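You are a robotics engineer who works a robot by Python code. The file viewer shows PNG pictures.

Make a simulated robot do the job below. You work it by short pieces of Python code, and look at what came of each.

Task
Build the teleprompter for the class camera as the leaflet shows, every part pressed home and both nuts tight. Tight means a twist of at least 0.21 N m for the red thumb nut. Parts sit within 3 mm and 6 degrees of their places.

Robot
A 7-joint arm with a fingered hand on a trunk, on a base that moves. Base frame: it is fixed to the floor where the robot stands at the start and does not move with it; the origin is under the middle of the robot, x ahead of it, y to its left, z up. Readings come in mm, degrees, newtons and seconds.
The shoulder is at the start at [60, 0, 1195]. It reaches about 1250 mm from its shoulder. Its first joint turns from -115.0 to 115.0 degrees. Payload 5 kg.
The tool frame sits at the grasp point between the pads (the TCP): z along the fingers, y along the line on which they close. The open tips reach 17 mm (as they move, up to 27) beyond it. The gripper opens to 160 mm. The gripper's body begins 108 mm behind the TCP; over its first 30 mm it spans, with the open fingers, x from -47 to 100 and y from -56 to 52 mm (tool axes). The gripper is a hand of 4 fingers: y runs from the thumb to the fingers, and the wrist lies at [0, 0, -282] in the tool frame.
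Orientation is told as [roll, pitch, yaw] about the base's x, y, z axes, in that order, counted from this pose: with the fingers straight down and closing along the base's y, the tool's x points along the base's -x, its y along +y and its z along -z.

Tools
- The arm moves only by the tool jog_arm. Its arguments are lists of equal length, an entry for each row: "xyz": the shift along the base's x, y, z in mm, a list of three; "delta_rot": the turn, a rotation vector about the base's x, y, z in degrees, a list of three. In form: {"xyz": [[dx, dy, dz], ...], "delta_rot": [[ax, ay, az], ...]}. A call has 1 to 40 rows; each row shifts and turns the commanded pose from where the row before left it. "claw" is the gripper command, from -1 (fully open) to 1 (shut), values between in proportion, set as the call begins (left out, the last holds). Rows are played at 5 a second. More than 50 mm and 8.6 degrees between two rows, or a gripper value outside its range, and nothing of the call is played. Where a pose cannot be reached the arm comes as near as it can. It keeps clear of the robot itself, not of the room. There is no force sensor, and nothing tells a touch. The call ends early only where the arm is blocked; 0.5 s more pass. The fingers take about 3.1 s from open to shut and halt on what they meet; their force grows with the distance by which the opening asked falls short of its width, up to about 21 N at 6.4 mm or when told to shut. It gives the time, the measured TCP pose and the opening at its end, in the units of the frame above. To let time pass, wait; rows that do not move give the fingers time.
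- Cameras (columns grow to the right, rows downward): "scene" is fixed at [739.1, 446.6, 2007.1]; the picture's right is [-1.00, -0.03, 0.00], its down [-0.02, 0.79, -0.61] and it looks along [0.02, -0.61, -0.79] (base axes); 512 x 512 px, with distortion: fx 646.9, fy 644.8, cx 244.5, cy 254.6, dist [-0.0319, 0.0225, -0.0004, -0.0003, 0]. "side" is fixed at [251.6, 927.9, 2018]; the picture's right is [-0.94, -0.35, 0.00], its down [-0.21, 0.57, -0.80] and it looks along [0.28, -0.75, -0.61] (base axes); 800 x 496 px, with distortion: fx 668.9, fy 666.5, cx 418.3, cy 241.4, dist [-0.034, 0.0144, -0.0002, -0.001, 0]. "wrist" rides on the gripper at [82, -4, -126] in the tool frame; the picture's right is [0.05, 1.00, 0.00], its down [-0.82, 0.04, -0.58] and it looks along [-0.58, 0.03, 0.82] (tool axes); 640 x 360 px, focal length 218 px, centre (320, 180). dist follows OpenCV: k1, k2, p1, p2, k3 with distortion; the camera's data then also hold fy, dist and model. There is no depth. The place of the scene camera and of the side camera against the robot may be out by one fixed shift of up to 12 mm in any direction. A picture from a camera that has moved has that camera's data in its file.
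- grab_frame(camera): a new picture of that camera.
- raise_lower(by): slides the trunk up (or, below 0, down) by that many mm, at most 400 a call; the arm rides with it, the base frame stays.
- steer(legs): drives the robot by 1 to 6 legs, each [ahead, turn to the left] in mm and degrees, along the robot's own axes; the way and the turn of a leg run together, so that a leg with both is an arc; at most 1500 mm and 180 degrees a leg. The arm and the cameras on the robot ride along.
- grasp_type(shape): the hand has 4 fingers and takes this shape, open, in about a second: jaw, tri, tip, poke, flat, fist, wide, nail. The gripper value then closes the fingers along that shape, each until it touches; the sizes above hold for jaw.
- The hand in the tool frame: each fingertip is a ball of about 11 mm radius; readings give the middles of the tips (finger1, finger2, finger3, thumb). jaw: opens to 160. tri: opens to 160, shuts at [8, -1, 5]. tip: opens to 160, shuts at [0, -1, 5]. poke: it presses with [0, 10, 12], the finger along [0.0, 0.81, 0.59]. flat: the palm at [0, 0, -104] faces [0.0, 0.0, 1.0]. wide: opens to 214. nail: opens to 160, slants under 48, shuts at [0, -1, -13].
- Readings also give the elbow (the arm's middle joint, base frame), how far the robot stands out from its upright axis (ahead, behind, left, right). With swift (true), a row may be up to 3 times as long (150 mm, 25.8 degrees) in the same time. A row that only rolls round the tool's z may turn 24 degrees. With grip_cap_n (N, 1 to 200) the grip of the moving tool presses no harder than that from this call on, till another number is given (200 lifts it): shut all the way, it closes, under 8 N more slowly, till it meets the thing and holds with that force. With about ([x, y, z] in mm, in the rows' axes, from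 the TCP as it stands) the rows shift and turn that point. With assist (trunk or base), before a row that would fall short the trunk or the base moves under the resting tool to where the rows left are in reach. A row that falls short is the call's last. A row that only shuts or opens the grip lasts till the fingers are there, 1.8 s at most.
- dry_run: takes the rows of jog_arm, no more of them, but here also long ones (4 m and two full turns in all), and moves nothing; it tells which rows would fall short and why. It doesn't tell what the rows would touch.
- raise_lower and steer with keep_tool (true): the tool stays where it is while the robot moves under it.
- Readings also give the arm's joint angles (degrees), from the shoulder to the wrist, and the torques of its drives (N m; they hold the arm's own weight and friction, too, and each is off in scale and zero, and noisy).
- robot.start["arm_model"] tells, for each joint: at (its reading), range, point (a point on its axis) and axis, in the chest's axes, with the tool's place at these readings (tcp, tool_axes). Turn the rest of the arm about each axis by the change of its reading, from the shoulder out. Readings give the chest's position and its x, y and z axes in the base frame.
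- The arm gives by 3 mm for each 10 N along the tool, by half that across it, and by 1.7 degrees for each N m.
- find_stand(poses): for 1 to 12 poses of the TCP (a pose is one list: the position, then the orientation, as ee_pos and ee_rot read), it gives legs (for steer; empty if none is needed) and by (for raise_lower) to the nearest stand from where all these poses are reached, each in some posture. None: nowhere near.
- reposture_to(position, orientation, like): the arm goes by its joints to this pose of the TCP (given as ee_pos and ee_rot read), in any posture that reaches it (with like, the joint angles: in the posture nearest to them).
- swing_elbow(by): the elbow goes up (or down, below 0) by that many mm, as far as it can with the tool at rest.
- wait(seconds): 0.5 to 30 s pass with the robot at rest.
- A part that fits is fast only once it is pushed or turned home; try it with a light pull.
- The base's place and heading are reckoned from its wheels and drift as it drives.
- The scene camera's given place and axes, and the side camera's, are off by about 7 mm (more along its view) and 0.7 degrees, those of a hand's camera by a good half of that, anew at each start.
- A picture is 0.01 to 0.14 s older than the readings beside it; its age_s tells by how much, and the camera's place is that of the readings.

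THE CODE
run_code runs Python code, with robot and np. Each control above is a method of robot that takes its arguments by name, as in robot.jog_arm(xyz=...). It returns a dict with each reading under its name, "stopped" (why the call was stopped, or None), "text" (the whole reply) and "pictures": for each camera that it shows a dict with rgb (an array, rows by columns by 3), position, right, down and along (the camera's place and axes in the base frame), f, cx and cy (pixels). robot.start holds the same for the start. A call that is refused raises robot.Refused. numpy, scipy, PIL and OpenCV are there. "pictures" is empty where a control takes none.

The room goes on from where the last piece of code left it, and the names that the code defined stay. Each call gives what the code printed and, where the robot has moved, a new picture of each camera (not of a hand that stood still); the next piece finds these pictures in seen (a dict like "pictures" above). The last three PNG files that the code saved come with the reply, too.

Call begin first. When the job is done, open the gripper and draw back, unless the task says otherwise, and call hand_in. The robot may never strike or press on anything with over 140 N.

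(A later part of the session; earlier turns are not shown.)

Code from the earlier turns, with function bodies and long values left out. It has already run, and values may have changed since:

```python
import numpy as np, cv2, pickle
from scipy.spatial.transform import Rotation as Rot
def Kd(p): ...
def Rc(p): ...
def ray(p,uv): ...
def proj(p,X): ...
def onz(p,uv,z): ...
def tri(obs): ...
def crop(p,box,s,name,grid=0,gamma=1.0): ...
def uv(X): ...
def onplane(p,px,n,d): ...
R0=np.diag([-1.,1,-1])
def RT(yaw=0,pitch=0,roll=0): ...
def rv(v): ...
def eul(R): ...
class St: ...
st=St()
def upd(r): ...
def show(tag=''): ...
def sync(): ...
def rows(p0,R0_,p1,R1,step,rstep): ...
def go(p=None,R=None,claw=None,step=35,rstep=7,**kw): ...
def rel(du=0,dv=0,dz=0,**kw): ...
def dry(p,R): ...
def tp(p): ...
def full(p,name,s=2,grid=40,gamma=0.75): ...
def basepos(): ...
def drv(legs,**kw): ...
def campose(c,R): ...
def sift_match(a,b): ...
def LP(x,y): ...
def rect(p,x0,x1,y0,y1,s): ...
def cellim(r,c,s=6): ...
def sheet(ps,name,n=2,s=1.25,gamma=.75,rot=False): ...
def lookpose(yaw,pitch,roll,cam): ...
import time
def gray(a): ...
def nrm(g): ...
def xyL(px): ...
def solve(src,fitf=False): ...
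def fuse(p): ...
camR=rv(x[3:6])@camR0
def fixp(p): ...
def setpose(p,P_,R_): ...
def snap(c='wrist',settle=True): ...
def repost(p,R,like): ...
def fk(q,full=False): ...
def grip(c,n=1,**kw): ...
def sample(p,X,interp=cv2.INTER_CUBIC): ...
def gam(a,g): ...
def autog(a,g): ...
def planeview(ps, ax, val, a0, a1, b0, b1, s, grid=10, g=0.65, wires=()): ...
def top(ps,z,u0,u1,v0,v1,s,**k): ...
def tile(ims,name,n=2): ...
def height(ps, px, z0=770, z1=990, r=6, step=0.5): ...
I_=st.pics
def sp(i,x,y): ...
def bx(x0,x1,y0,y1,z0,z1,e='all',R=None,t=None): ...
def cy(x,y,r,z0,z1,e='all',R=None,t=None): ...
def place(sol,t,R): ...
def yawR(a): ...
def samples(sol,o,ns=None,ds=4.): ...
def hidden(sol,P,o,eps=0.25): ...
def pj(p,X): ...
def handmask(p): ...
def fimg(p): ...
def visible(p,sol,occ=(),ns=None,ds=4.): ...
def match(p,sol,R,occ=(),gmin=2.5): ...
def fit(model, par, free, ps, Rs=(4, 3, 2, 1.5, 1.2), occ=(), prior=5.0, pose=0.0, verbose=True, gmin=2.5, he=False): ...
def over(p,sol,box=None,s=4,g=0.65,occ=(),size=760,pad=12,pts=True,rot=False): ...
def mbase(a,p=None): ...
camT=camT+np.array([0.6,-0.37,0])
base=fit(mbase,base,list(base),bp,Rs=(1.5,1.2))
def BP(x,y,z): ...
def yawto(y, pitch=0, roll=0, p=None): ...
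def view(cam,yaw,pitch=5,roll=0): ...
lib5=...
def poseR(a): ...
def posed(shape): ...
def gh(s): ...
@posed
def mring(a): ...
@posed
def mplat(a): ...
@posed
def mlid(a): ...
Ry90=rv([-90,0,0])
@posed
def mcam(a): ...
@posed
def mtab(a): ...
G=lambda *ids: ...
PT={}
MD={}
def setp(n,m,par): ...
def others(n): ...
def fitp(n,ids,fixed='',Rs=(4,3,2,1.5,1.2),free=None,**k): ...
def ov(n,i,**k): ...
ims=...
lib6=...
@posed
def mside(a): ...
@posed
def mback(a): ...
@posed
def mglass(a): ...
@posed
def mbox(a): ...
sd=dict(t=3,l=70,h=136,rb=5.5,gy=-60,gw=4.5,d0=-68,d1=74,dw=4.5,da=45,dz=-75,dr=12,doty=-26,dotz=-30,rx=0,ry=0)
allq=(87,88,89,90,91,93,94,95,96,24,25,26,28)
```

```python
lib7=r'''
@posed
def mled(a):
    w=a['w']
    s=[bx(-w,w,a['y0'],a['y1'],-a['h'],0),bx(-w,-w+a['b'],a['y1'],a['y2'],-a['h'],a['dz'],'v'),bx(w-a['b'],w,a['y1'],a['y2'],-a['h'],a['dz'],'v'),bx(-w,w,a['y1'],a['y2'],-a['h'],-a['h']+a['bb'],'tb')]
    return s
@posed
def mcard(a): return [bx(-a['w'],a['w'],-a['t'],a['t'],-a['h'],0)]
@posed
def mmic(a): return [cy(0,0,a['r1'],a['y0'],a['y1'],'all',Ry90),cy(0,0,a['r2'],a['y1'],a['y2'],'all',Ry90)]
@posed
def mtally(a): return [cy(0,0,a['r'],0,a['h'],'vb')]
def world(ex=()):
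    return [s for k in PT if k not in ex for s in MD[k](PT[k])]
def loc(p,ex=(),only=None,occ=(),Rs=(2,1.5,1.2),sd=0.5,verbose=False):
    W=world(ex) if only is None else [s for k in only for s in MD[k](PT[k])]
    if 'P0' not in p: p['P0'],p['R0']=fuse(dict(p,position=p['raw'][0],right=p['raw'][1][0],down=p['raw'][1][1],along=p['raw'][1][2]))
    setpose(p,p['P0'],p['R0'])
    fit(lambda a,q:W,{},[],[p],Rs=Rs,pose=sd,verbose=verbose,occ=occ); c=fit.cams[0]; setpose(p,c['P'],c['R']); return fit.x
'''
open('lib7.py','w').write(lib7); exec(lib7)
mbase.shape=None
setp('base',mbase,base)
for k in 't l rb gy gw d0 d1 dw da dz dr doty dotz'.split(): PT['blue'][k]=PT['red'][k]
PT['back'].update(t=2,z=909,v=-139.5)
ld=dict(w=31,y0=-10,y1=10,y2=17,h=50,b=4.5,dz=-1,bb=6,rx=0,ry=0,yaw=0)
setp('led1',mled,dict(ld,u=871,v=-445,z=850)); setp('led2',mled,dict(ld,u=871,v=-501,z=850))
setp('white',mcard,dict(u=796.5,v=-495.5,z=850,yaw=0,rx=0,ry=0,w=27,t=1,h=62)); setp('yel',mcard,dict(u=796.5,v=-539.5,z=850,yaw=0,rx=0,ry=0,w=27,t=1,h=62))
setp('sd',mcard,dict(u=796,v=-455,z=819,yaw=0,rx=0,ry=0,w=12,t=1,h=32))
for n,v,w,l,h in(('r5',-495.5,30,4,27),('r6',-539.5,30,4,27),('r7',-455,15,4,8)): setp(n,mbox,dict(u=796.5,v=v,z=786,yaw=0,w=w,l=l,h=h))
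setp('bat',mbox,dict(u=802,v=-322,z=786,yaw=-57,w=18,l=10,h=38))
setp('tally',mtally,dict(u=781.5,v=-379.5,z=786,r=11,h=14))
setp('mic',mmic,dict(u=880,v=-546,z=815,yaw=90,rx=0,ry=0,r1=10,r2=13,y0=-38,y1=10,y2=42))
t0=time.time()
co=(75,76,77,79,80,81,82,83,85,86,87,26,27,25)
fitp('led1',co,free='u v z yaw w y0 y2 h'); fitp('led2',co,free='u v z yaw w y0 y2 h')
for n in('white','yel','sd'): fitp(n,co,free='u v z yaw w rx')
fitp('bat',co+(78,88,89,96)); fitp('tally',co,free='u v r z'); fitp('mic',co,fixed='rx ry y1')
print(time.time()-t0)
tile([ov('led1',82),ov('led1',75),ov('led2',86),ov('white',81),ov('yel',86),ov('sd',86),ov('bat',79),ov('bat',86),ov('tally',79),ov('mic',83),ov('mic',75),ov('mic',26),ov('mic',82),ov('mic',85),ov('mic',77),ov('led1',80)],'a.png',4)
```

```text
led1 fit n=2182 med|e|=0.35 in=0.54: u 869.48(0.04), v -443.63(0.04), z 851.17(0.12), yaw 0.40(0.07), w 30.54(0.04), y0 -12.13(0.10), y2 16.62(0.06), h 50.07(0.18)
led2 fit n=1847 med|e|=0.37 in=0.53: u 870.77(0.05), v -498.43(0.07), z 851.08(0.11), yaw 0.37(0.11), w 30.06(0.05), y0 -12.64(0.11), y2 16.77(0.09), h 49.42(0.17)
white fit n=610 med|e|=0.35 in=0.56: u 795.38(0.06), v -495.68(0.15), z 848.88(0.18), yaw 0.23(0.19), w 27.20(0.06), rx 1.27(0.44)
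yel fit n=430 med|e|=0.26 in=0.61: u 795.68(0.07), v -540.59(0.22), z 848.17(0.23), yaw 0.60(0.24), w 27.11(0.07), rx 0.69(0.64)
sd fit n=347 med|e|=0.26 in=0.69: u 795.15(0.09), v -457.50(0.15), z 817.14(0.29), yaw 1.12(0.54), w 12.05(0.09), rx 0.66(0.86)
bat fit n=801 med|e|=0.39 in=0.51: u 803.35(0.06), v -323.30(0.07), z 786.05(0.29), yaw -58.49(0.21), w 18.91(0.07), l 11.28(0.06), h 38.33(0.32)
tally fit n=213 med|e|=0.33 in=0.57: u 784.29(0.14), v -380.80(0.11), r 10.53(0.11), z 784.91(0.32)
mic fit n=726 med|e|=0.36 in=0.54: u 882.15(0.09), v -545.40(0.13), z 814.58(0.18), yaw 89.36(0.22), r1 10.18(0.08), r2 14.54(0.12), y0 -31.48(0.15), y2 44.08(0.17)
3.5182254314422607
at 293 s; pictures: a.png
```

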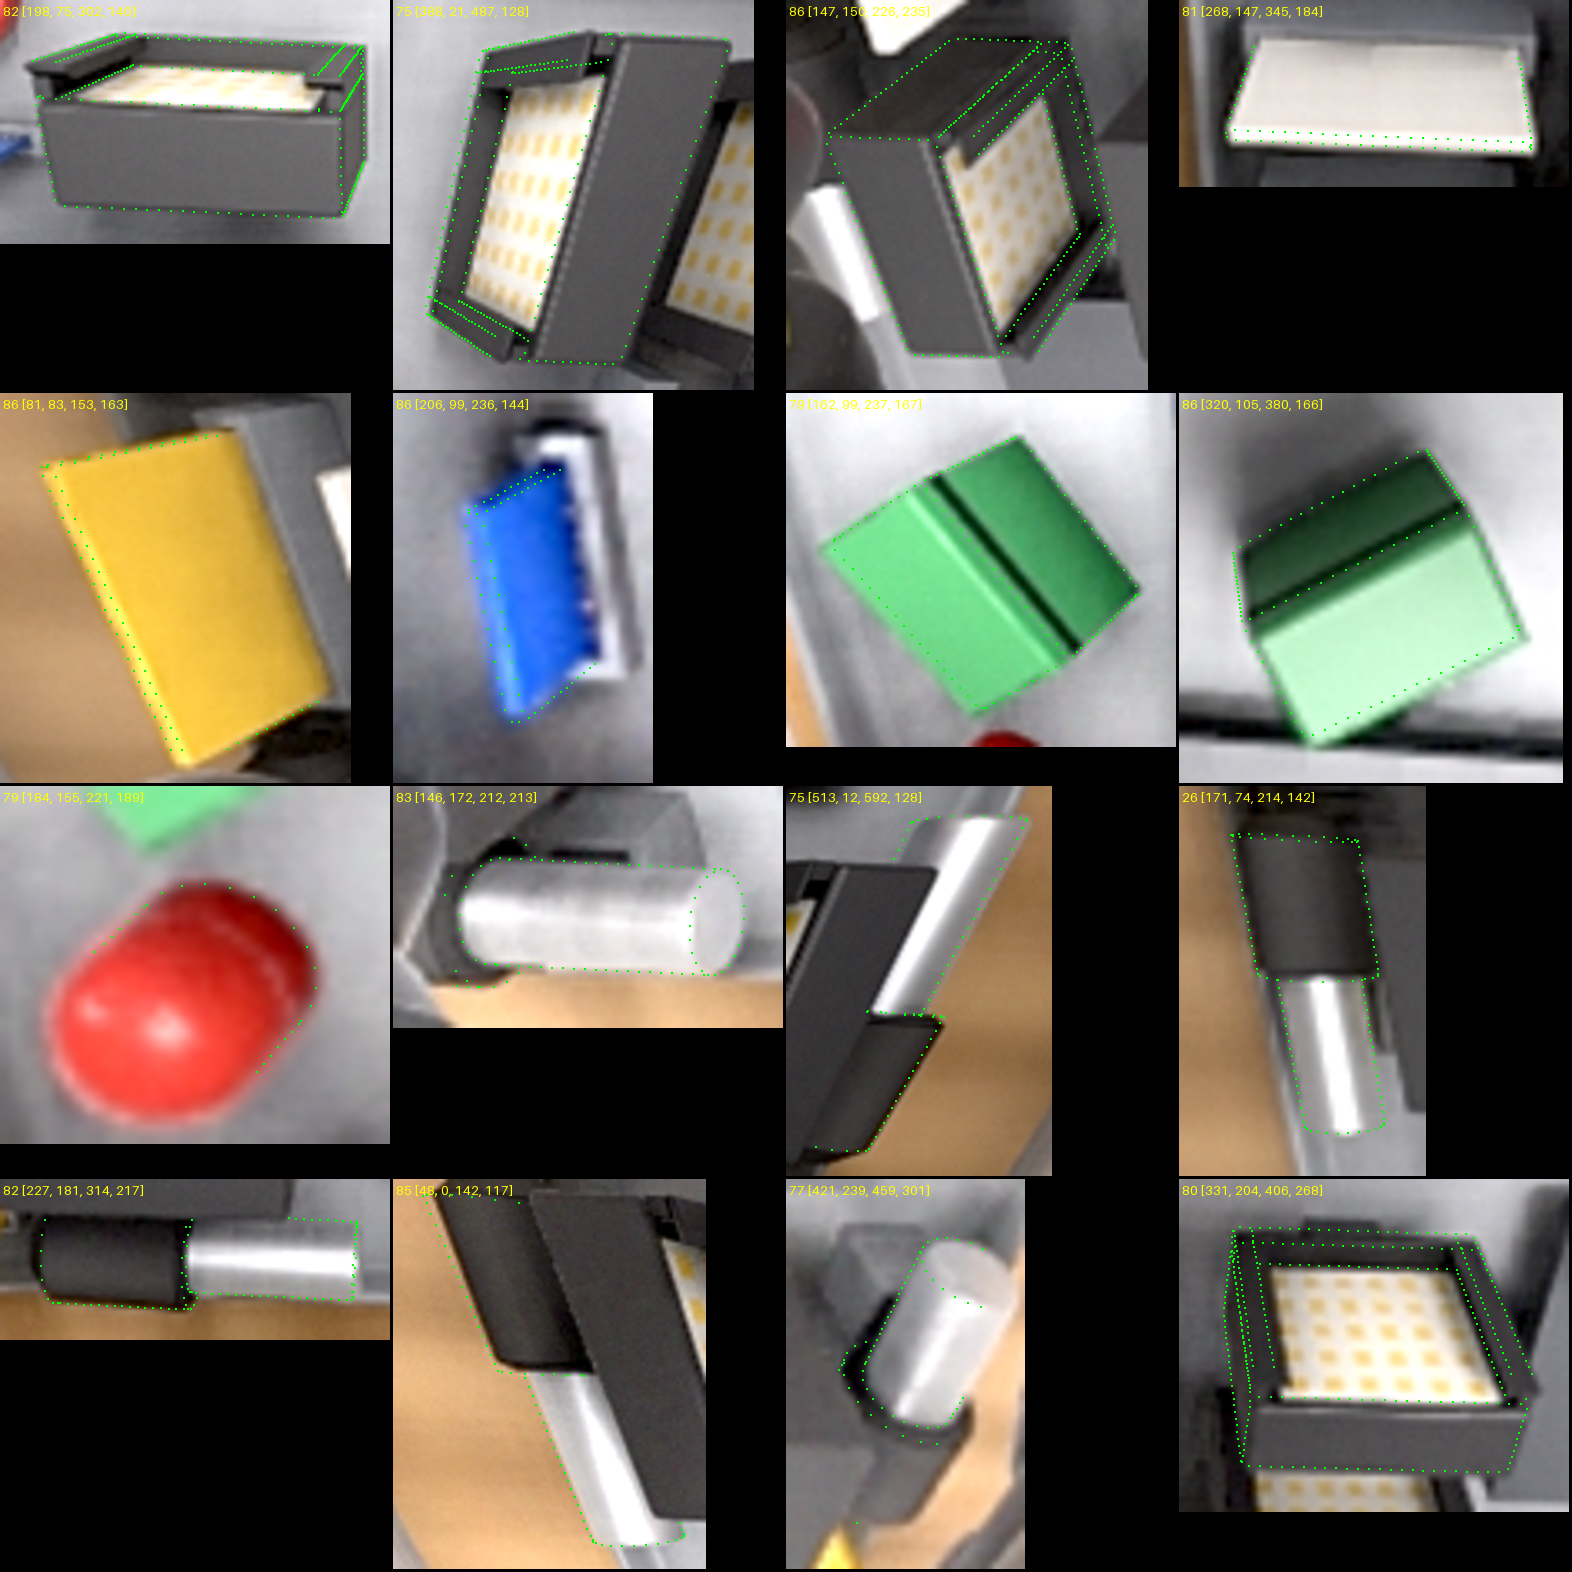

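```python
for n in('r1','r2','r3','r4','r5','r6','r7'): MD[n]=posed(lambda a:[bx(-a['w'],a['w'],-a['l'],a['l'],0,a['h'],'')])
PT['bat'].update(h=42,l=10,w=18)
ids=list(range(22,30))+list(range(66,97))
t0=time.time()
for it in range(2):
    d=np.array([loc(I_[i]) for i in ids]); print('pose sd',d.std(0),'mean',d.mean(0))
    v=it==1; kw=dict(Rs=(2,1.5,1.2),verbose=v)
    fitp('sp1',(77,78,84,79,92,91,27,28),**kw); fitp('sp2',(77,78,84,92,90,91,93,27,28),**kw); fitp('nut1',(75,76,79,80,81,82,83,86,87),**kw); fitp('nut2',(77,78,81,82,83,84,85,92),**kw)
    fitp('plat',(76,77,78,79,81,82,83,84,85,86,91,96),**kw); PT['lid']['t']=4; fitp('lid',(75,76,77,78,79,80,85,86,87,91,96),**kw); fitp('cam',(77,78,79,84,85,86,92,91,95,96,93),fixed='l1',**kw); fitp('tab',(77,84,90,91,92,93,94,95,96,67,28,29),**kw)
    fitp('red',allq+(66,22,23,72,70),fixed='sg h',**kw); fitp('blue',allq,fixed='sg h',**kw); fitp('back',allq,fixed='h',**kw); fitp('glass',allq+(76,86,85),fixed='h',**kw)
    fitp('led1',co,fixed='rx ry y1',**kw); fitp('led2',co,fixed='rx ry y1',**kw)
    for n in('white','yel','sd'): fitp(n,co,free='u v z yaw w rx t',**kw)
    fitp('bat',co+(78,88,89,96),**kw); fitp('tally',co,free='u v r z',**kw); fitp('mic',co,fixed='rx ry y1',**kw)
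    fitp('base',list(range(66,75))+[22,23,29,89,90,95],**kw)
print(time.time()-t0)
```

```text
pose sd [0.33 0.42 0.41 0.04 0.04 0.05] mean [ 0.06  0.07  0.07 -0.02  0.02  0.02]
sp1 sp2 nut1 nut2 plat lid cam tab red blue back glass led1 led2 white yel sd bat tally mic base pose sd [0.36 0.47 0.44 0.04 0.04 0.05] mean [ 0.05  0.08  0.09 -0.02  0.02  0.02]
sp1 fit n=482 med|e|=0.19 in=0.81: u 1089.47(0.07), v -343.83(0.07), z 785.65(0.39), r 10.82(0.05), h 36.72(0.39), ri 3.91(0.09)
sp2 fit n=530 med|e|=0.22 in=0.73: u 1089.63(0.07), v -235.41(0.06), z 785.47(0.35), r 10.66(0.05), h 36.91(0.38), ri 3.90(0.09)
nut1 fit n=449 med|e|=0.14 in=0.85: u 795.84(0.06), v -420.63(0.06), z 789.64(0.23), r 14.51(0.05), h 8.82(0.24), ri 3.88(0.07)
nut2 fit n=390 med|e|=0.22 in=0.77: u 1078.23(0.08), v -388.99(0.06), z 789.67(0.23), r 14.63(0.05), h 9.10(0.24), ri 3.90(0.08)
plat fit n=3087 med|e|=0.20 in=0.73: u 1011.58(0.03), v -468.88(0.09), z 802.56(0.07), yaw 180.96(0.02), w 88.05(0.04), y0 -55.09(0.10), y1 54.82(0.11), t 6.66(0.19), hx 68.05(0.09), hr 4.11(0.06), tx 65.87(0.07), tw 15.64(0.07), ty -48.48(0.10), tt 4.24(0.04), th 15.33(0.14), pw 32.93(0.06), p0 -44.16(0.12), p1 47.71(0.18), ph 3.49(0.15)
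lid fit n=2734 med|e|=0.20 in=0.76: u 912.17(0.03), v -300.73(0.03), z 796.68(0.07), yaw 88.61(0.02), w 97.79(0.06), l 73.86(0.04), t 1.37(0.24), py 45.08(0.09), pr 3.33(0.07), ph 6.25(0.25), hw 6.21(0.04), h0 -48.79(0.12), h1 -1.19(0.12), hh 19.65(0.16), sx 58.08(0.05), sy 34.86(0.06), sw 11.18(0.03), sh 11.98(0.13)
cam fit n=2570 med|e|=0.18 in=0.76: u 1036.24(0.03), v -269.86(0.04), z 786.18(0.16), yaw 181.85(0.03), w 28.90(0.03), l 42.31(0.04), h 60.49(0.17), sw 10.09(0.04), sy 18.14(0.07), sh 9.02(0.15), cw 13.21(0.10), cy -28.00(0.07), ct 1.95(0.06), bw 22.27(0.07), b0 -70.79(0.10), bz0 8.02(0.31), bz1 26.99(0.22), lr 22.40(0.09), lr2 23.25(0.13), l2 91.94(0.12), lz 29.31(0.23)
tab fit n=2262 med|e|=0.17 in=0.77: u 1030.67(0.05), v -108.08(0.04), z 805.68(0.06), yaw -92.74(0.03), w 78.03(0.04), l 51.99(0.05), t 9.78(0.17), ow 50.29(0.13), o0 43.35(0.08), o1 51.09(0.07), oh 0.26(0.15)
red fit n=3301 med|e|=0.22 in=0.68: t 2.97(0.02), l 69.62(0.04), rb 5.04(0.06), gy -59.81(0.06), gw 3.90(0.05), d0 -67.63(0.36), d1 74.65(0.19), dw 4.84(0.05), da 44.95(0.09), dz -74.55(0.10), dr 11.45(0.08), doty -25.11(0.11), dotz -35.30(0.14), rx 0.03(0.04), ry 0.06(0.04), u 851.25(0.06), v -49.81(0.03), z 924.71(0.05), yaw 90.54(0.03)
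blue fit n=2971 med|e|=0.24 in=0.66: t 2.96(0.02), l 69.58(0.05), rb 5.26(0.06), gy -59.91(0.08), gw 3.92(0.06), d0 -72.66(0.99), d1 72.57(0.27), dw 5.80(0.09), da 44.81(0.15), dz -73.08(0.20), dr 11.75(0.12), doty -24.72(0.16), dotz -36.03(0.22), rx -0.14(0.04), ry 0.14(0.06), u 851.81(0.07), v -95.95(0.03), z 925.01(0.08), yaw 90.42(0.03)
back fit n=1062 med|e|=0.38 in=0.52: u 852.16(0.09), v -140.95(0.07), z 905.95(0.16), yaw 0.18(0.05), rx -0.55(0.10), ry 0.09(0.11), w 86.92(0.06), t 2.00(0.06), r 29.56(0.28), hz -62.83(0.59)
glass fit n=1977 med|e|=0.24 in=0.71: u 852.66(0.04), v -184.77(0.03), z 934.62(0.06), yaw 0.48(0.03), rx -0.38(0.06), ry 0.02(0.04), w 87.14(0.03), t 2.54(0.02), b 8.30(0.06)
led1 fit n=2286 med|e|=0.23 in=0.67: w 30.81(0.04), y0 -12.31(0.08), y2 16.32(0.06), h 50.19(0.18), b 7.02(0.08), dz -1.00(5.00), bb 6.25(0.22), yaw 0.54(0.06), u 869.62(0.03), v -443.42(0.05), z 851.48(0.10)
led2 fit n=2011 med|e|=0.24 in=0.68: w 30.77(0.04), y0 -12.91(0.09), y2 15.67(0.08), h 50.21(0.20), b 7.33(0.07), dz -1.00(5.00), bb 7.64(0.24), yaw 0.47(0.09), u 870.12(0.03), v -497.70(0.07), z 851.58(0.10)
white fit n=1076 med|e|=0.24 in=0.69: u 795.26(0.05), v -496.95(0.09), z 848.37(0.11), yaw 0.29(0.15), w 27.40(0.05), rx 6.59(0.10), t 0.01(0.04)
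yel fit n=430 med|e|=0.17 in=0.83: u 795.72(0.06), v -540.33(0.19), z 848.13(0.19), yaw 0.64(0.20), w 27.14(0.06), rx -1.05(0.55), t 1.51(0.06)
sd fit n=326 med|e|=0.15 in=0.84: u 794.92(0.08), v -457.55(0.14), z 816.82(0.24), yaw 1.75(0.55), w 11.96(0.08), rx -0.56(0.85), t 1.14(0.09)
bat fit n=912 med|e|=0.16 in=0.78: u 803.62(0.05), v -322.85(0.05), z 786.16(0.16), yaw -58.53(0.16), w 18.79(0.04), l 10.91(0.05), h 43.68(0.18)
tally fit n=215 med|e|=0.13 in=0.87: u 784.21(0.11), v -380.79(0.08), r 10.46(0.08), z 784.69(0.20)
mic fit n=741 med|e|=0.27 in=0.66: u 882.42(0.09), v -545.30(0.13), z 815.24(0.17), yaw 89.15(0.18), r1 10.22(0.07), r2 14.23(0.10), y0 -31.38(0.13), y2 44.39(0.16)
base fit n=5598 med|e|=0.17 in=0.80: u 890.36(0.02), v 291.08(0.05), z 794.54(0.06), yaw -0.29(0.01), pw 107.07(0.05), p0 -276.84(0.10), p1 81.14(0.09), ru 90.99(0.03), rw 7.25(0.02), rl 74.24(0.06), rh 13.49(0.09), su 68.00(0.03), sv -170.08(0.06), sr 3.76(0.02), sh 61.95(0.14), th 13.24(0.15), c0 -66.02(0.07), c1 -54.05(0.07), ch 13.24(0.09), fw 78.61(0.05), f0 -46.71(0.08), f1 58.70(0.08)
43.92189931869507
at 293 s; pictures: none, as the robot has not moved
```

```python
PT['back'].update(t=2,z=909,v=-139.5,rx=0,hz=-60); PT['white'].update(t=1.5,rx=0,v=-495.5,z=848.2)
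lib8=r'''
def cl(w): return 1-2*w/160.
def opening(w,**kw): return grip(cl(w),**kw)
def look(ex=(),**k):
    w=snap(); d=loc(w,ex,**k); st.w=w; return w
def pe(w,tag=''): print(tag,w['id'],'P',w['P'],'ypr',eul(w['R']),'P-cp',w['P']-st.cp,'read-P',w['tp']-w['P'],'gap',st.gap)
def shape(s,w=None):
    upd(robot.grasp_type(shape=s))
    if w is not None: opening(w)
def recenter(w):
    # take the seen pose as the commanded one (free air only)
    st.cp=w['P'].copy(); st.cR=w['R'].copy()
'''
open('lib8.py','w').write(lib8); exec(lib8)
go([1000,-300,1010],RT(-180)); shape('tip',38)
a=PT['sp1']; go([a['u'],a['v']-0.7,880],RT(-180)); w=look(); pe(w)
for d in ([0.5,0,0],[0.5,0,0],[-1,0,0],[0,0.5,0],[0,0.5,0],[0,-1,0],[0,0,-1],[0,0,1]):
    rel(*d); w=look(); pe(w)
full(w,'a.png')
```

```text
97 P [1088.95 -344.73  881.44] ypr [-179.92   -0.19    0.06] P-cp [-0.52 -0.2   1.44] read-P [-0.39 -0.42  0.06] gap 37.1
 98 P [1089.93 -344.22  881.35] ypr [-179.92   -0.2     0.07] P-cp [-0.04  0.31  1.35] read-P [0.17 0.34 0.45] gap 37.1
 99 P [1089.91 -344.24  881.34] ypr [-179.92   -0.21    0.08] P-cp [-0.56  0.29  1.34] read-P [0.23 0.26 0.46] gap 37.1
 100 P [1089.91 -344.25  881.35] ypr [-179.92   -0.21    0.07] P-cp [0.44 0.28 1.35] read-P [0.23 0.28 0.45] gap 37.1
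 101 P [1089.65 -343.27  881.29] ypr [-179.91   -0.16    0.08] P-cp [0.18 0.75 1.29] read-P [ 0.06  0.64 -0.39] gap 37.1
 102 P [1089.63 -343.3   881.22] ypr [-179.91   -0.17    0.09] P-cp [0.16 0.23 1.22] read-P [ 0.08  0.66 -0.32] gap 37.1
 103 P [1090.12 -344.34  881.14] ypr [-179.93   -0.15    0.05] P-cp [0.65 0.19 1.14] read-P [ 0.33 -0.15  0.76] gap 37.1
 104 P [1089.96 -344.49  879.27] ypr [-179.92   -0.22    0.07] P-cp [0.49 0.04 0.27] read-P [ 0.31 -0.08 -0.87] gap 37.1
 105 P [1089.17 -344.92  880.25] ypr [-179.92   -0.19    0.06] P-cp [-0.3  -0.39  0.25] read-P [ 0.37  0.81 -0.35] gap 37.1
at 307 s; pictures: scene, wrist, side, a.png
```

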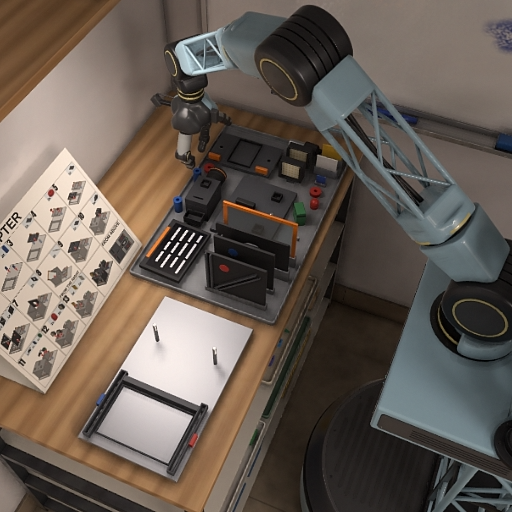

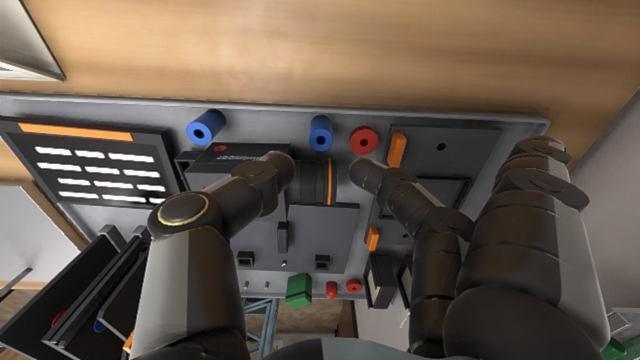

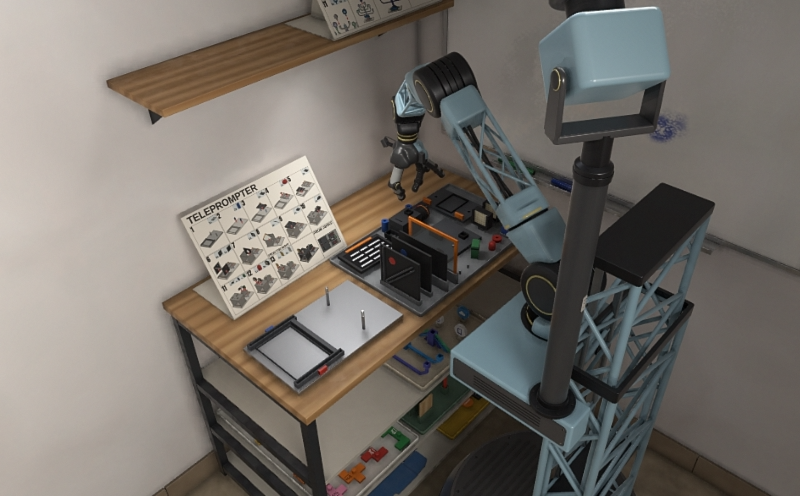

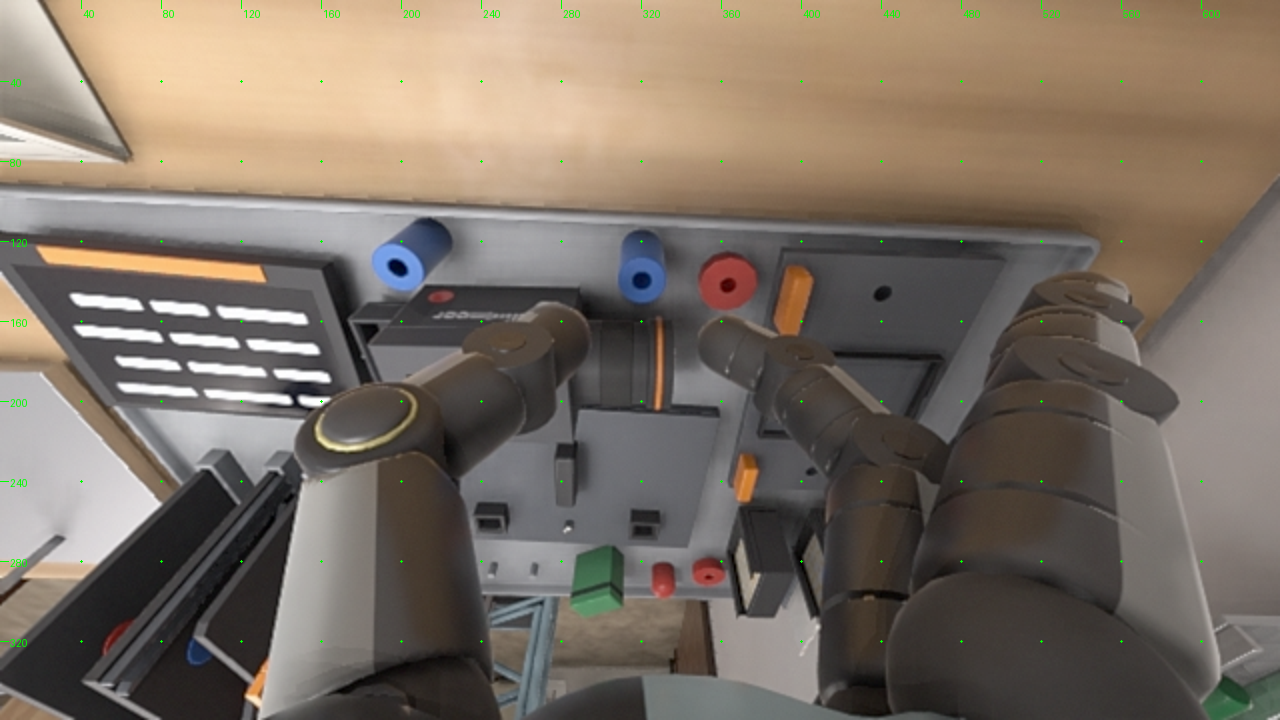

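```python
go([a['u'],a['v']-0.7,840],step=15); go([a['u'],a['v']-0.7,818],step=8); w0=look(); pe(w0)
r=grip(cl(12),grip_cap_n=10); print(st.gap,st.tips); w=look(['sp1']); pe(w)
b=fit(mring,PT['sp1'],'u v',[w],Rs=(3,2,1.2))
tile([over(w0,mring(PT['sp1']),pad=50,size=600),over(w,mring(b),pad=50,size=600)],'a.png')
```

```text
106 P [1088.6  -344.36  818.04] ypr [-179.93   -0.14    0.11] P-cp [-0.87  0.17  0.04] read-P [1.02 0.07 0.56] gap 37.1
19.3 [[ 30.2 110.3  -3.5]
 [  0.2  19.    6.1]
 [-30.1 109.4  -3.5]
 [ -0.2 -21.6   3.6]]
 107 P [1088.69 -344.33  818.03] ypr [-179.93   -0.12    0.1 ] P-cp [-0.77  0.2   0.03] read-P [1.02 0.07 0.57] gap 19.3
fit n=42 med|e|=0.22 in=0.62: u 1088.41(0.17), v -344.43(0.14)
at 312 s; pictures: scene, wrist, side, a.png
```

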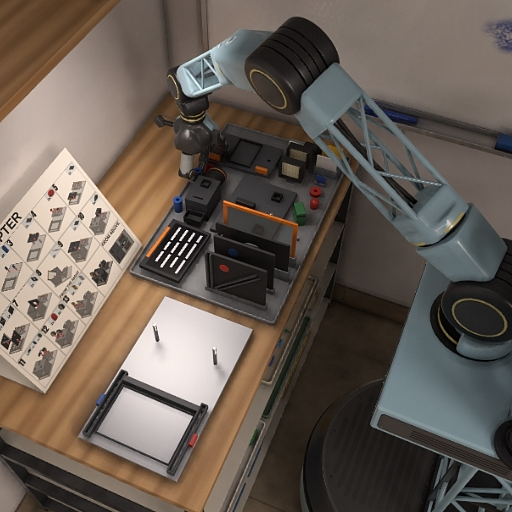

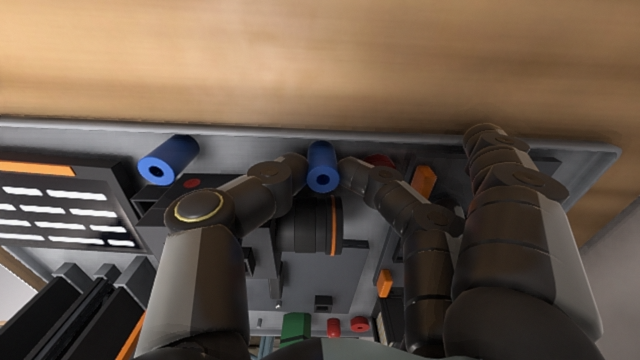

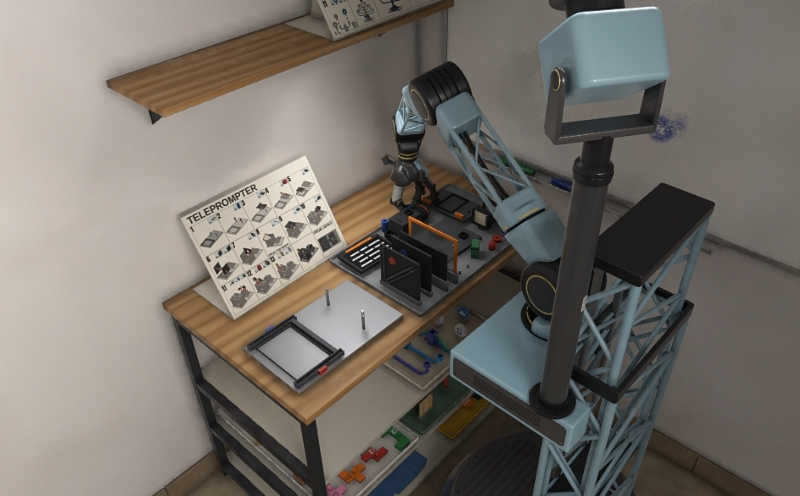

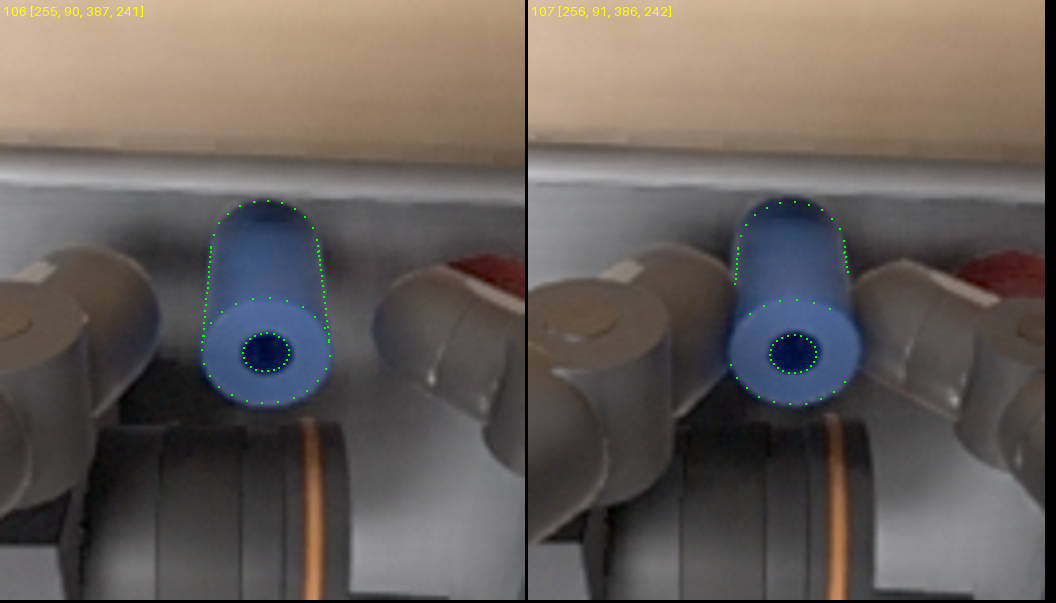

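```python
lib9=r'''
def par2T(a): return np.array([a['u'],a['v'],a['z']],float),poseR(a)
def T2par(a,t,R):
    z=R[:,2]; ax=np.cross([0,0,1.],z); s=np.linalg.norm(ax); w=ax/s*np.degrees(np.arctan2(s,z[2])) if s>1e-9 else np.zeros(3)
    M=rv(w).T@R; return dict(a,u=float(t[0]),v=float(t[1]),z=float(t[2]),rx=float(w[0]),ry=float(w[1]),yaw=float(np.degrees(np.arctan2(M[1,0],M[0,0]))))
def tohand(a,P,R):
    t,Ra=par2T(a); H=R@R0; return T2par(a,H.T@(t-P),H.T@Ra)
def toworld(a,P,R):
    t,Ra=par2T(a); H=R@R0; return T2par(a,P+H@t,H@Ra)
def handpic(w):
    fimg(w); handmask(w); q=dict(w); q['position']=R0@camT; q['right'],q['down'],q['along']=camR@R0; q.pop('P',None); return q
def pp(a,tag=''): print(tag,' '.join('%s %.2f'%(k,a.get(k,0)) for k in('u','v','z','yaw','rx','ry')))
def hold(n,a,w): st.held=n; st.h=tohand(a,w['P'],w['R']); PT.pop(n,None); pp(st.h,'in hand')
def inhand(w,free='u v z yaw rx ry',prior=None,Rs=(3,2,1.5,1.2),**k):
    pr=dict(u=2,v=2,z=.4,yaw=2,rx=2,ry=2); pr.update(prior or {})
    st.h=fit(MD[st.held],st.h,free,[handpic(w)],Rs=Rs,prior=pr,**k); return st.h
def heldw(w=None): return toworld(st.h,*((w['P'],w['R']) if w else (st.p,st.R)))
def heldsol(w): return MD[st.held](heldw(w))
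def look(ex=(),**k):
    w=snap(); occ=heldsol(w) if st.held else (); d=loc(w,ex,occ=occ,**k); st.w=w; return w
def ovh(w,**k): return over(handpic(w),MD[st.held](st.h),**dict(dict(size=600,pad=30),**k))
def handfor(t,Rw):
    th_,Rh=par2T(st.h); H=Rw@Rh.T; return np.array(t,float)-H@th_,H@R0
def release(a): PT[st.held]=a; st.held=None
'''
open('lib9.py','w').write(lib9); exec(lib9); st.held=None
b=fit(mring,dict(PT['sp1'],rx=0,ry=0),'r h ri',[w0],Rs=(2,1.2),prior=1); b=fit(mring,b,'u v rx ry',[w],Rs=(2,1.2),prior=1)
hold('sp1',b,w)
rel(dz=20,step=8); rel(dz=60); w=look(); inhand(w,'u v z rx ry'); i1=ovh(w)
go([st.cp[0],st.cp[1],1010]); SF=BP(-68,-170.1,62); SB=BP(68,-170.1,62)
go([SF[0],SF[1],1010]); go([SF[0],SF[1],SF[2]+32+25]); w=look(); pe(w); inhand(w,'u v z rx ry'); pp(heldw(w)); print(SF)
tile([i1,over(w,heldsol(w)+mbase(PT['base']),box=(260,70,380,220),size=600)],'a.png')
```

```text
fit n=67 med|e|=0.17 in=0.85: r 11.08(0.09), h 37.15(0.18), ri 4.26(0.12)
fit n=47 med|e|=0.16 in=0.85: u 1089.44(0.25), v -343.82(0.21), rx 1.00(0.40), ry -0.53(0.46)
in hand u -0.81 v -0.57 z -32.38 yaw 179.93 rx -1.10 ry 0.65
fit n=47 med|e|=0.10 in=0.74: u -0.65(0.31), v -0.64(0.20), z -32.39(0.37), rx -1.40(0.41), ry 0.28(0.48)
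 109 P [820.55 121.36 913.54] ypr [-179.94    0.09   -0.08] P-cp [-1.    0.09 -0.07] read-P [0.62 0.96 0.66] gap 19.2
fit n=44 med|e|=0.16 in=0.86: u -0.78(0.28), v -1.14(0.22), z -32.44(0.38), rx -2.16(0.44), ry 0.34(0.44)
 u 821.38 v 122.55 z 881.10 yaw -0.01 rx 2.24 ry -0.43
[821.55 121.27 856.61]
at 321 s; pictures: scene, wrist, side, a.png
```

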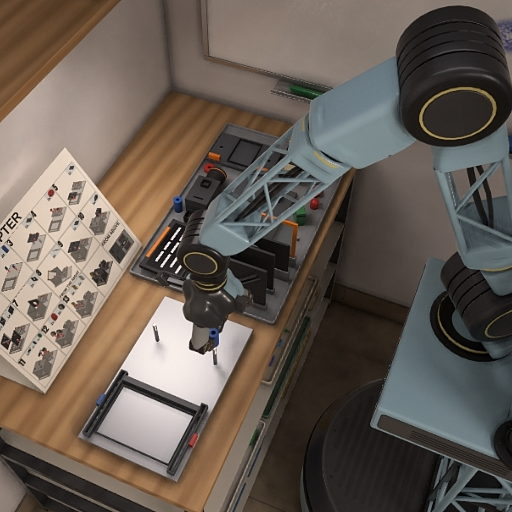

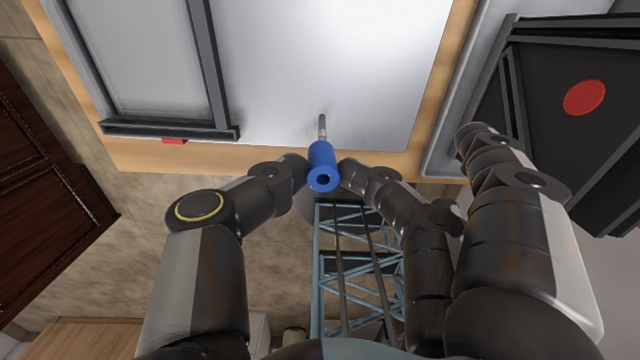

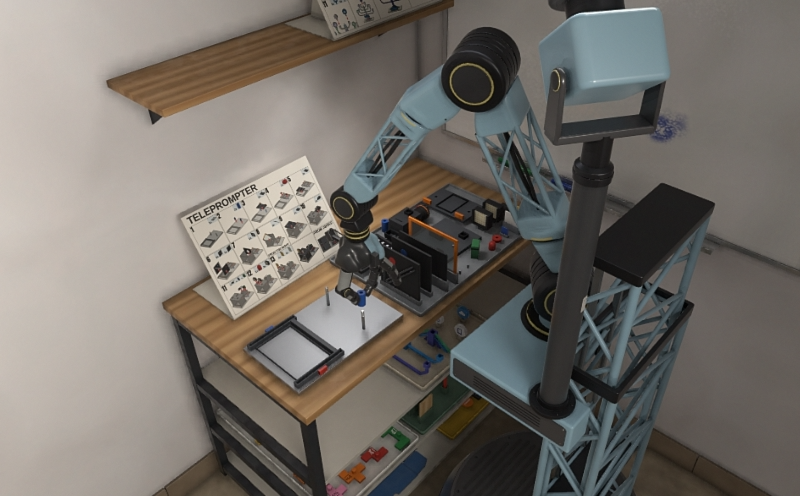

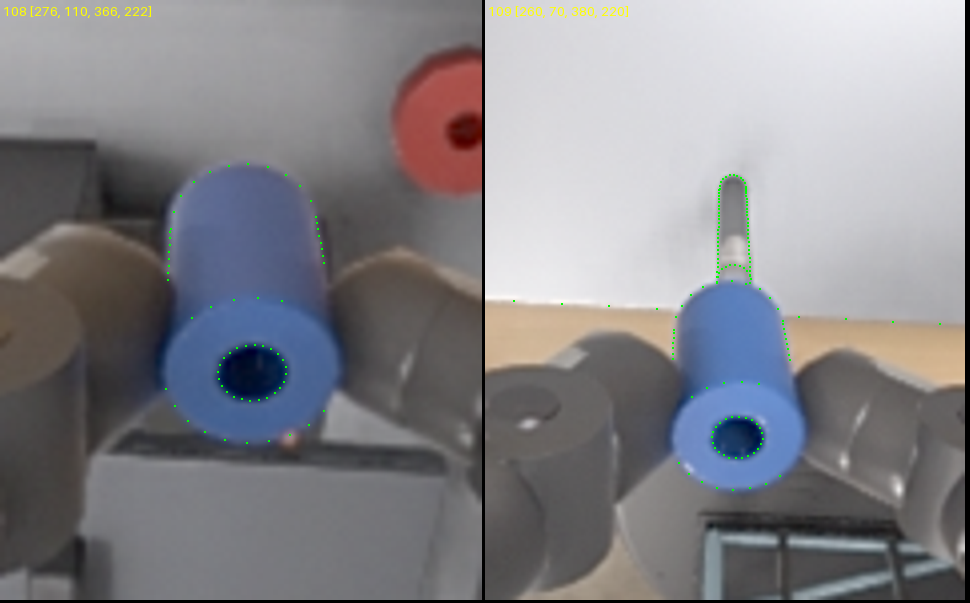

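```python
lib10=r'''
def align(t,Rw,tol=0.35,n=5,free='u v z yaw rx ry',keepyaw=False,ztol=1.0,axis=(0,0,1),rtol=0.5,**k):
    t=np.array(t,float); axis=np.array(axis,float); w=st.w
    for i in range(n):
        tc,Rcur=par2T(heldw(w))
        Rt=Rw
        if keepyaw: Rt=yawR(heldw(w)['yaw'])
        dR=Rt@Rcur.T; e=t-tc; ea=e@axis; el=e-ea*axis; er=Rot.from_matrix(dR).as_rotvec(degrees=True)
        print('  align',w['id'],'e',e,'rot',er)
        if np.linalg.norm(el)<tol and abs(ea)<ztol and np.linalg.norm(er)<rtol: break
        if i==n-1: break
        if np.linalg.norm(er)<0.15: dR=np.eye(3)
        g=1.0 if np.linalg.norm(e)>1.5 or i==0 else 0.7
        Pn=tc+e*g+dR@(w['P']-tc)
        go(st.cp+(Pn-w['P']),dR@st.cR,step=12,rstep=4)
        w=look(); inhand(w,free,verbose=False,**k)
    return w
def push(d,n=1,free='u v z yaw rx ry',prior=dict(z=1),**k):
    for i in range(n):
        go(st.cp+np.array(d,float),step=3); w=look(); h0=st.h; inhand(w,free,prior=prior,verbose=False,**k); a=heldw(w)
        print(w['id'],'P-cp',w['P']-st.cp,'part',np.array([a[k] for k in('u','v','z','yaw','rx','ry')]),'hand',np.array([st.h[k] for k in('u','v','z','yaw','rx','ry')]),'gap',st.gap,'tipz',st.tips[[1,3],2],'tq',st.tq[[1,3]])
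    return w
'''
open('lib10.py','w').write(lib10); exec(lib10)
w=align(SF+[0,0,3],None,keepyaw=True,free='u v z rx ry',rtol=0.8)
w=push([0,0,-2],4,free='u v z rx ry')
tile([over(w,heldsol(w)+mbase(PT['base']),box=(260,70,380,220),size=600)],'a.png')
```

```text
align 109 e [  0.17  -1.28 -21.5 ] rot [-2.24  0.43  0.  ]
  align 110 e [-1.09 -0.33 -0.23] rot [-0.5  -0.01  0.  ]
  align 111 e [-0.99 -0.04  0.  ] rot [ 0.15 -0.2  -0.  ]
  align 112 e [ 0.35  0.3  -0.74] rot [-0.32  0.37  0.  ]
  align 113 e [ 0.3  -0.98 -0.47] rot [-0.08 -0.15 -0.  ]
114 P-cp [-0.71  0.64  1.11] part [820.35 121.9  857.64  -0.07  -0.09   0.04] hand [ -0.57  -1.19 -32.9  179.93  -2.58   0.58] gap 19.2 tipz [4.8 2.5] tq [-26.11  -9.89]
115 P-cp [-0.08 -0.01  1.23] part [821.02 121.07 855.54  -0.06  -1.3   -0.06] hand [ -0.59  -1.   -33.13 179.93  -1.34   0.64] gap 17.9 tipz [4.8 3.5] tq [-26.19  -9.5 ]
116 P-cp [-0.05  0.23  1.01] part [820.95 120.94 853.2   -0.06  -1.88  -0.02] hand [ -0.52  -0.65 -33.27 179.93  -0.79   0.64] gap 17.9 tipz [4.8 3.5] tq [-26.13 -10.05]
117 P-cp [-0.11  0.34  0.78] part [820.87 121.02 850.86  -0.05  -1.92  -0.16] hand [ -0.46  -0.62 -33.38 179.93  -0.73   0.71] gap 17.9 tipz [4.8 3.5] tq [-26.47  -9.58]
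at 329 s; pictures: scene, wrist, side, a.png
```

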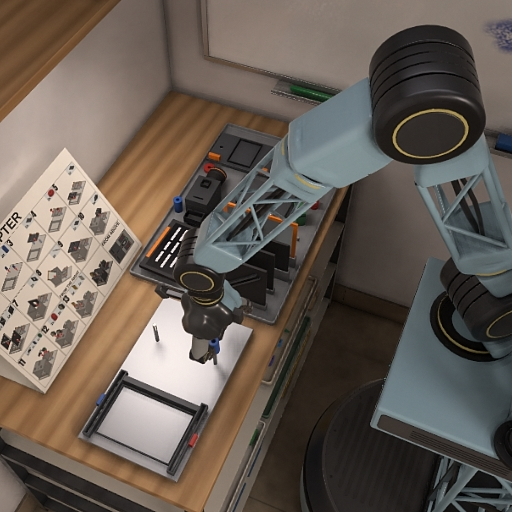

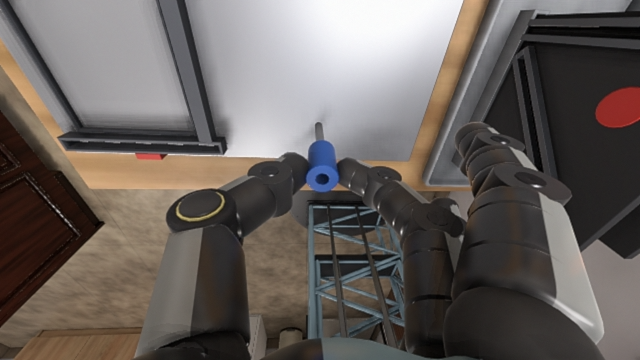

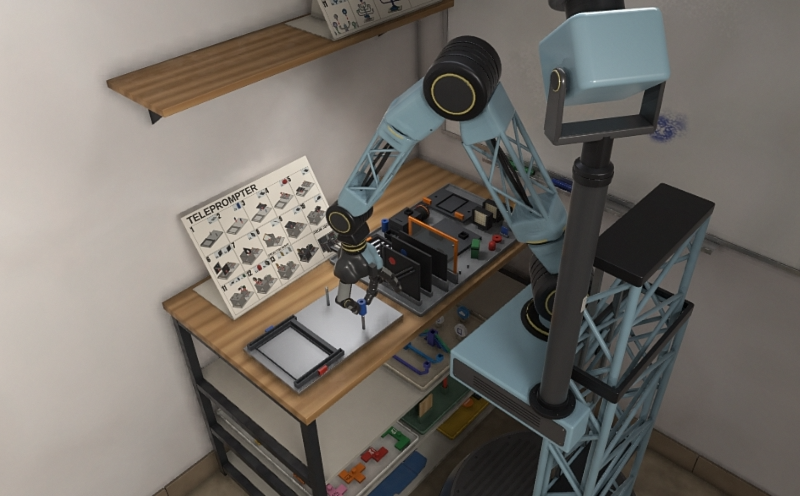

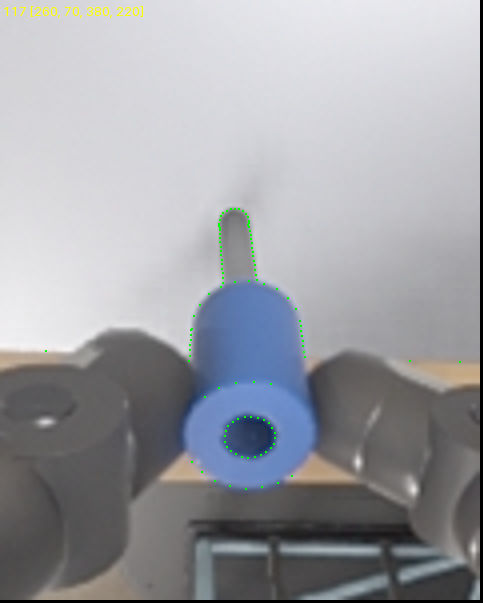

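```python
def tweak(w,t=None,Rw=None,keepyaw=False,g=1.):
    tc,Rcur=par2T(heldw(w)); Rt=yawR(heldw(w)['yaw']) if keepyaw else (Rcur if Rw is None else Rw)
    dR=rv(Rot.from_matrix(Rt@Rcur.T).as_rotvec(degrees=True)*g); t=tc if t is None else np.array([x if x is not None else c for x,c in zip(t,tc)],float)
    Pn=tc+(t-tc)*g+dR@(w['P']-tc); go(st.cp+(Pn-w['P']),dR@st.cR,step=6,rstep=3)
tweak(w,[SF[0],SF[1],None],keepyaw=True)
w=push([0,0,-10],5,free='u v z rx ry')
w=push([0,0,-2],4,free='u v z rx ry')
tile([over(w,heldsol(w)+mbase(PT['base']),box=(260,70,380,240),size=600)],'a.png')
```

```text
118 P-cp [0.17 0.56 0.89] part [821.02 121.36 840.57  -0.07  -0.23   1.38] hand [  0.36  -0.71 -33.8  179.93  -0.88  -0.68] gap 17.9 tipz [4.8 3.5] tq [-27.14  -9.09]
119 P-cp [0.2  0.84 1.99] part [820.8  121.47 831.33  -0.09   0.27   1.7 ] hand [  0.59  -0.59 -34.14 179.93  -1.45  -0.98] gap 16.9 tipz [5.9 4.2] tq [-26.49  -9.66]
120 P-cp [-0.14  0.83  0.7 ] part [820.72 121.3  819.79   0.     0.79   0.71] hand [  0.29  -0.45 -34.39 179.93  -2.     0.06] gap 16.8 tipz [5.9 4.2] tq [-27.65  -9.77]
121 P-cp [-0.29  0.29  0.4 ] part [820.3  121.06 809.42   0.     1.16   0.88] hand [  0.58  -0.71 -34.46 179.93  -2.3   -0.13] gap 17.1 tipz [5.9 4.2] tq [-27.68  -9.54]
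122 P-cp [-0.04  0.71  1.68] part [821.07 121.13 800.63  -0.03   0.64   0.17] hand [  0.06  -0.39 -34.52 179.93  -1.84   0.59] gap 17.1 tipz [5.9 4.2] tq [-28.78  -8.74]
123 P-cp [-0.25  1.4   1.12] part [820.79 121.69 797.94  -0.01   0.95  -0.38] hand [  0.16  -0.29 -34.65 179.93  -2.16   1.07] gap 17.1 tipz [5.9 4.2] tq [-28.16  -9.66]
124 P-cp [-0.08  0.73  1.13] part [820.91 121.31 795.72  -0.02   0.87  -0.58] hand [  0.2   -0.52 -34.88 179.93  -1.99   1.31] gap 17.1 tipz [5.9 4.2] tq [-28.49  -8.79]
125 P-cp [-0.16  0.92  1.53] part [820.85 121.4  793.99  -0.03   0.81  -0.62] hand [  0.16  -0.4  -35.02 179.93  -1.9    1.36] gap 17.1 tipz [5.9 4.2] tq [-28.34  -8.56]
126 P-cp [0.49 0.48 2.5 ] part [821.26 120.81 792.73   0.02   0.5   -0.91] hand [  0.36  -0.28 -35.25 179.93  -1.62   1.7 ] gap 17.1 tipz [5.9 4.2] tq [-27.99  -7.44]
at 342 s; pictures: scene, wrist, side, a.png
```

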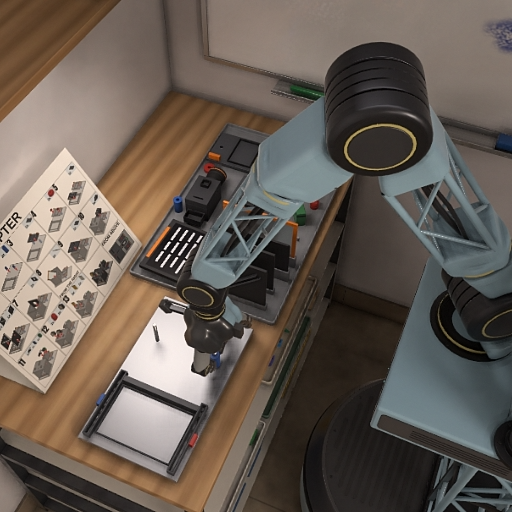

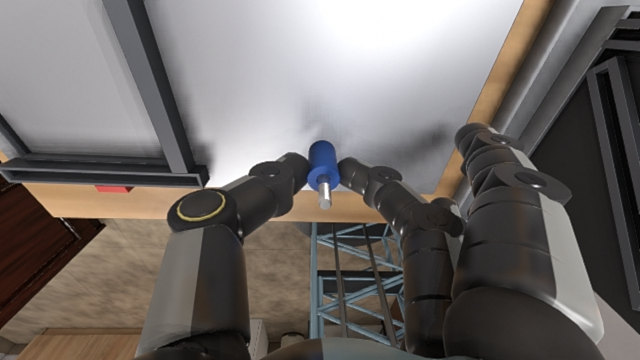

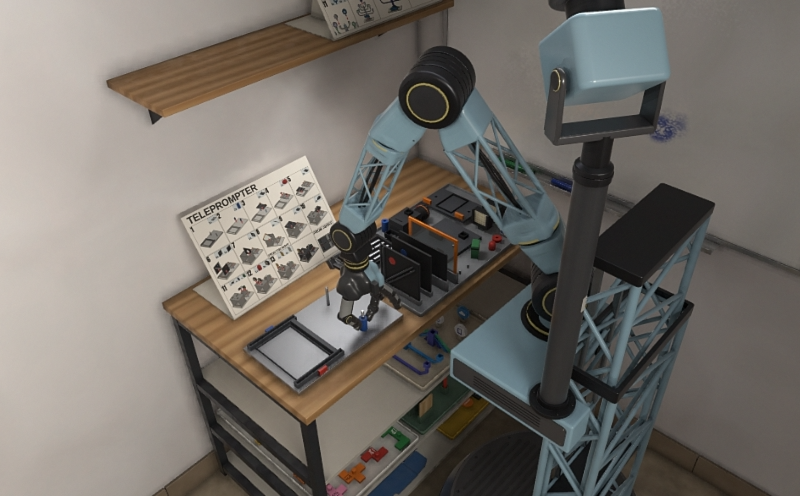

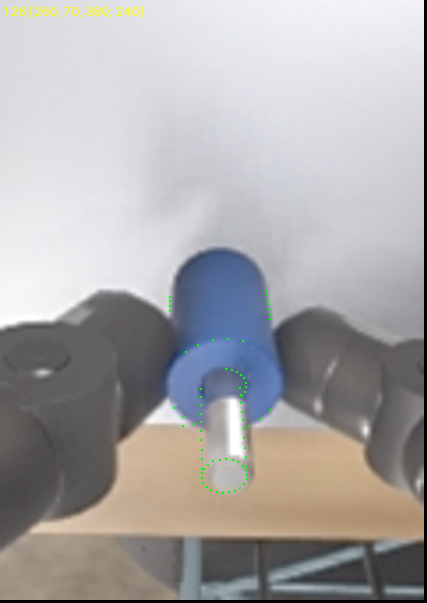

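```python
src=open('lib4.py').read().replace("gmin=2.5,he=False):","gmin=2.5,he=False,center=None):").replace("xp=x.copy()","xp=x.copy()\n    if center: xp[:nf]=[center.get(k,par[k]) for k in free]")
open('lib4.py','w').write(src); exec(src)
for i in range(2):
    rel(dz=-2,step=2); w=look(); pe(w); print(st.tq,st.tips[[1,3]])
rel(dz=2.5); opening(40); rel(dz=70,step=15)
release(dict(b,u=SF[0],v=SF[1],z=794.5,rx=0,ry=0,r=10.9,h=36.5))
w=look(['sp1']); w1=w
PT['sp1']=fit(mring,PT['sp1'],'z',[w],Rs=(3,2,1.2),occ=others('sp1'))
tile([ov('sp1',w,size=500,pad=25)],'a.png')
```

```text
127 P [821.48 121.88 826.73] ypr [-179.95   -0.76    1.2 ] P-cp [-0.14  1.13  3.26] read-P [ 0.14  0.41 -0.13] gap 17.1
[ -1.87 -25.93  -1.88  -7.1   -0.62   0.41  -0.21] [[  0.3  18.5   5.9]
 [ -0.3 -19.5   4.2]]
 128 P [821.9  121.5  826.77] ypr [-179.95   -0.75    1.15] P-cp [0.28 0.76 5.3 ] read-P [ 0.39  0.19 -0.27] gap 17.8
[ -1.71 -24.3   -1.44  -6.08  -0.54   0.33  -0.14] [[  0.3  18.5   5.9]
 [ -0.3 -19.5   4.2]]
fit n=58 med|e|=0.29 in=0.67: z 794.26(0.44)
at 348 s; pictures: scene, wrist, side, a.png
```

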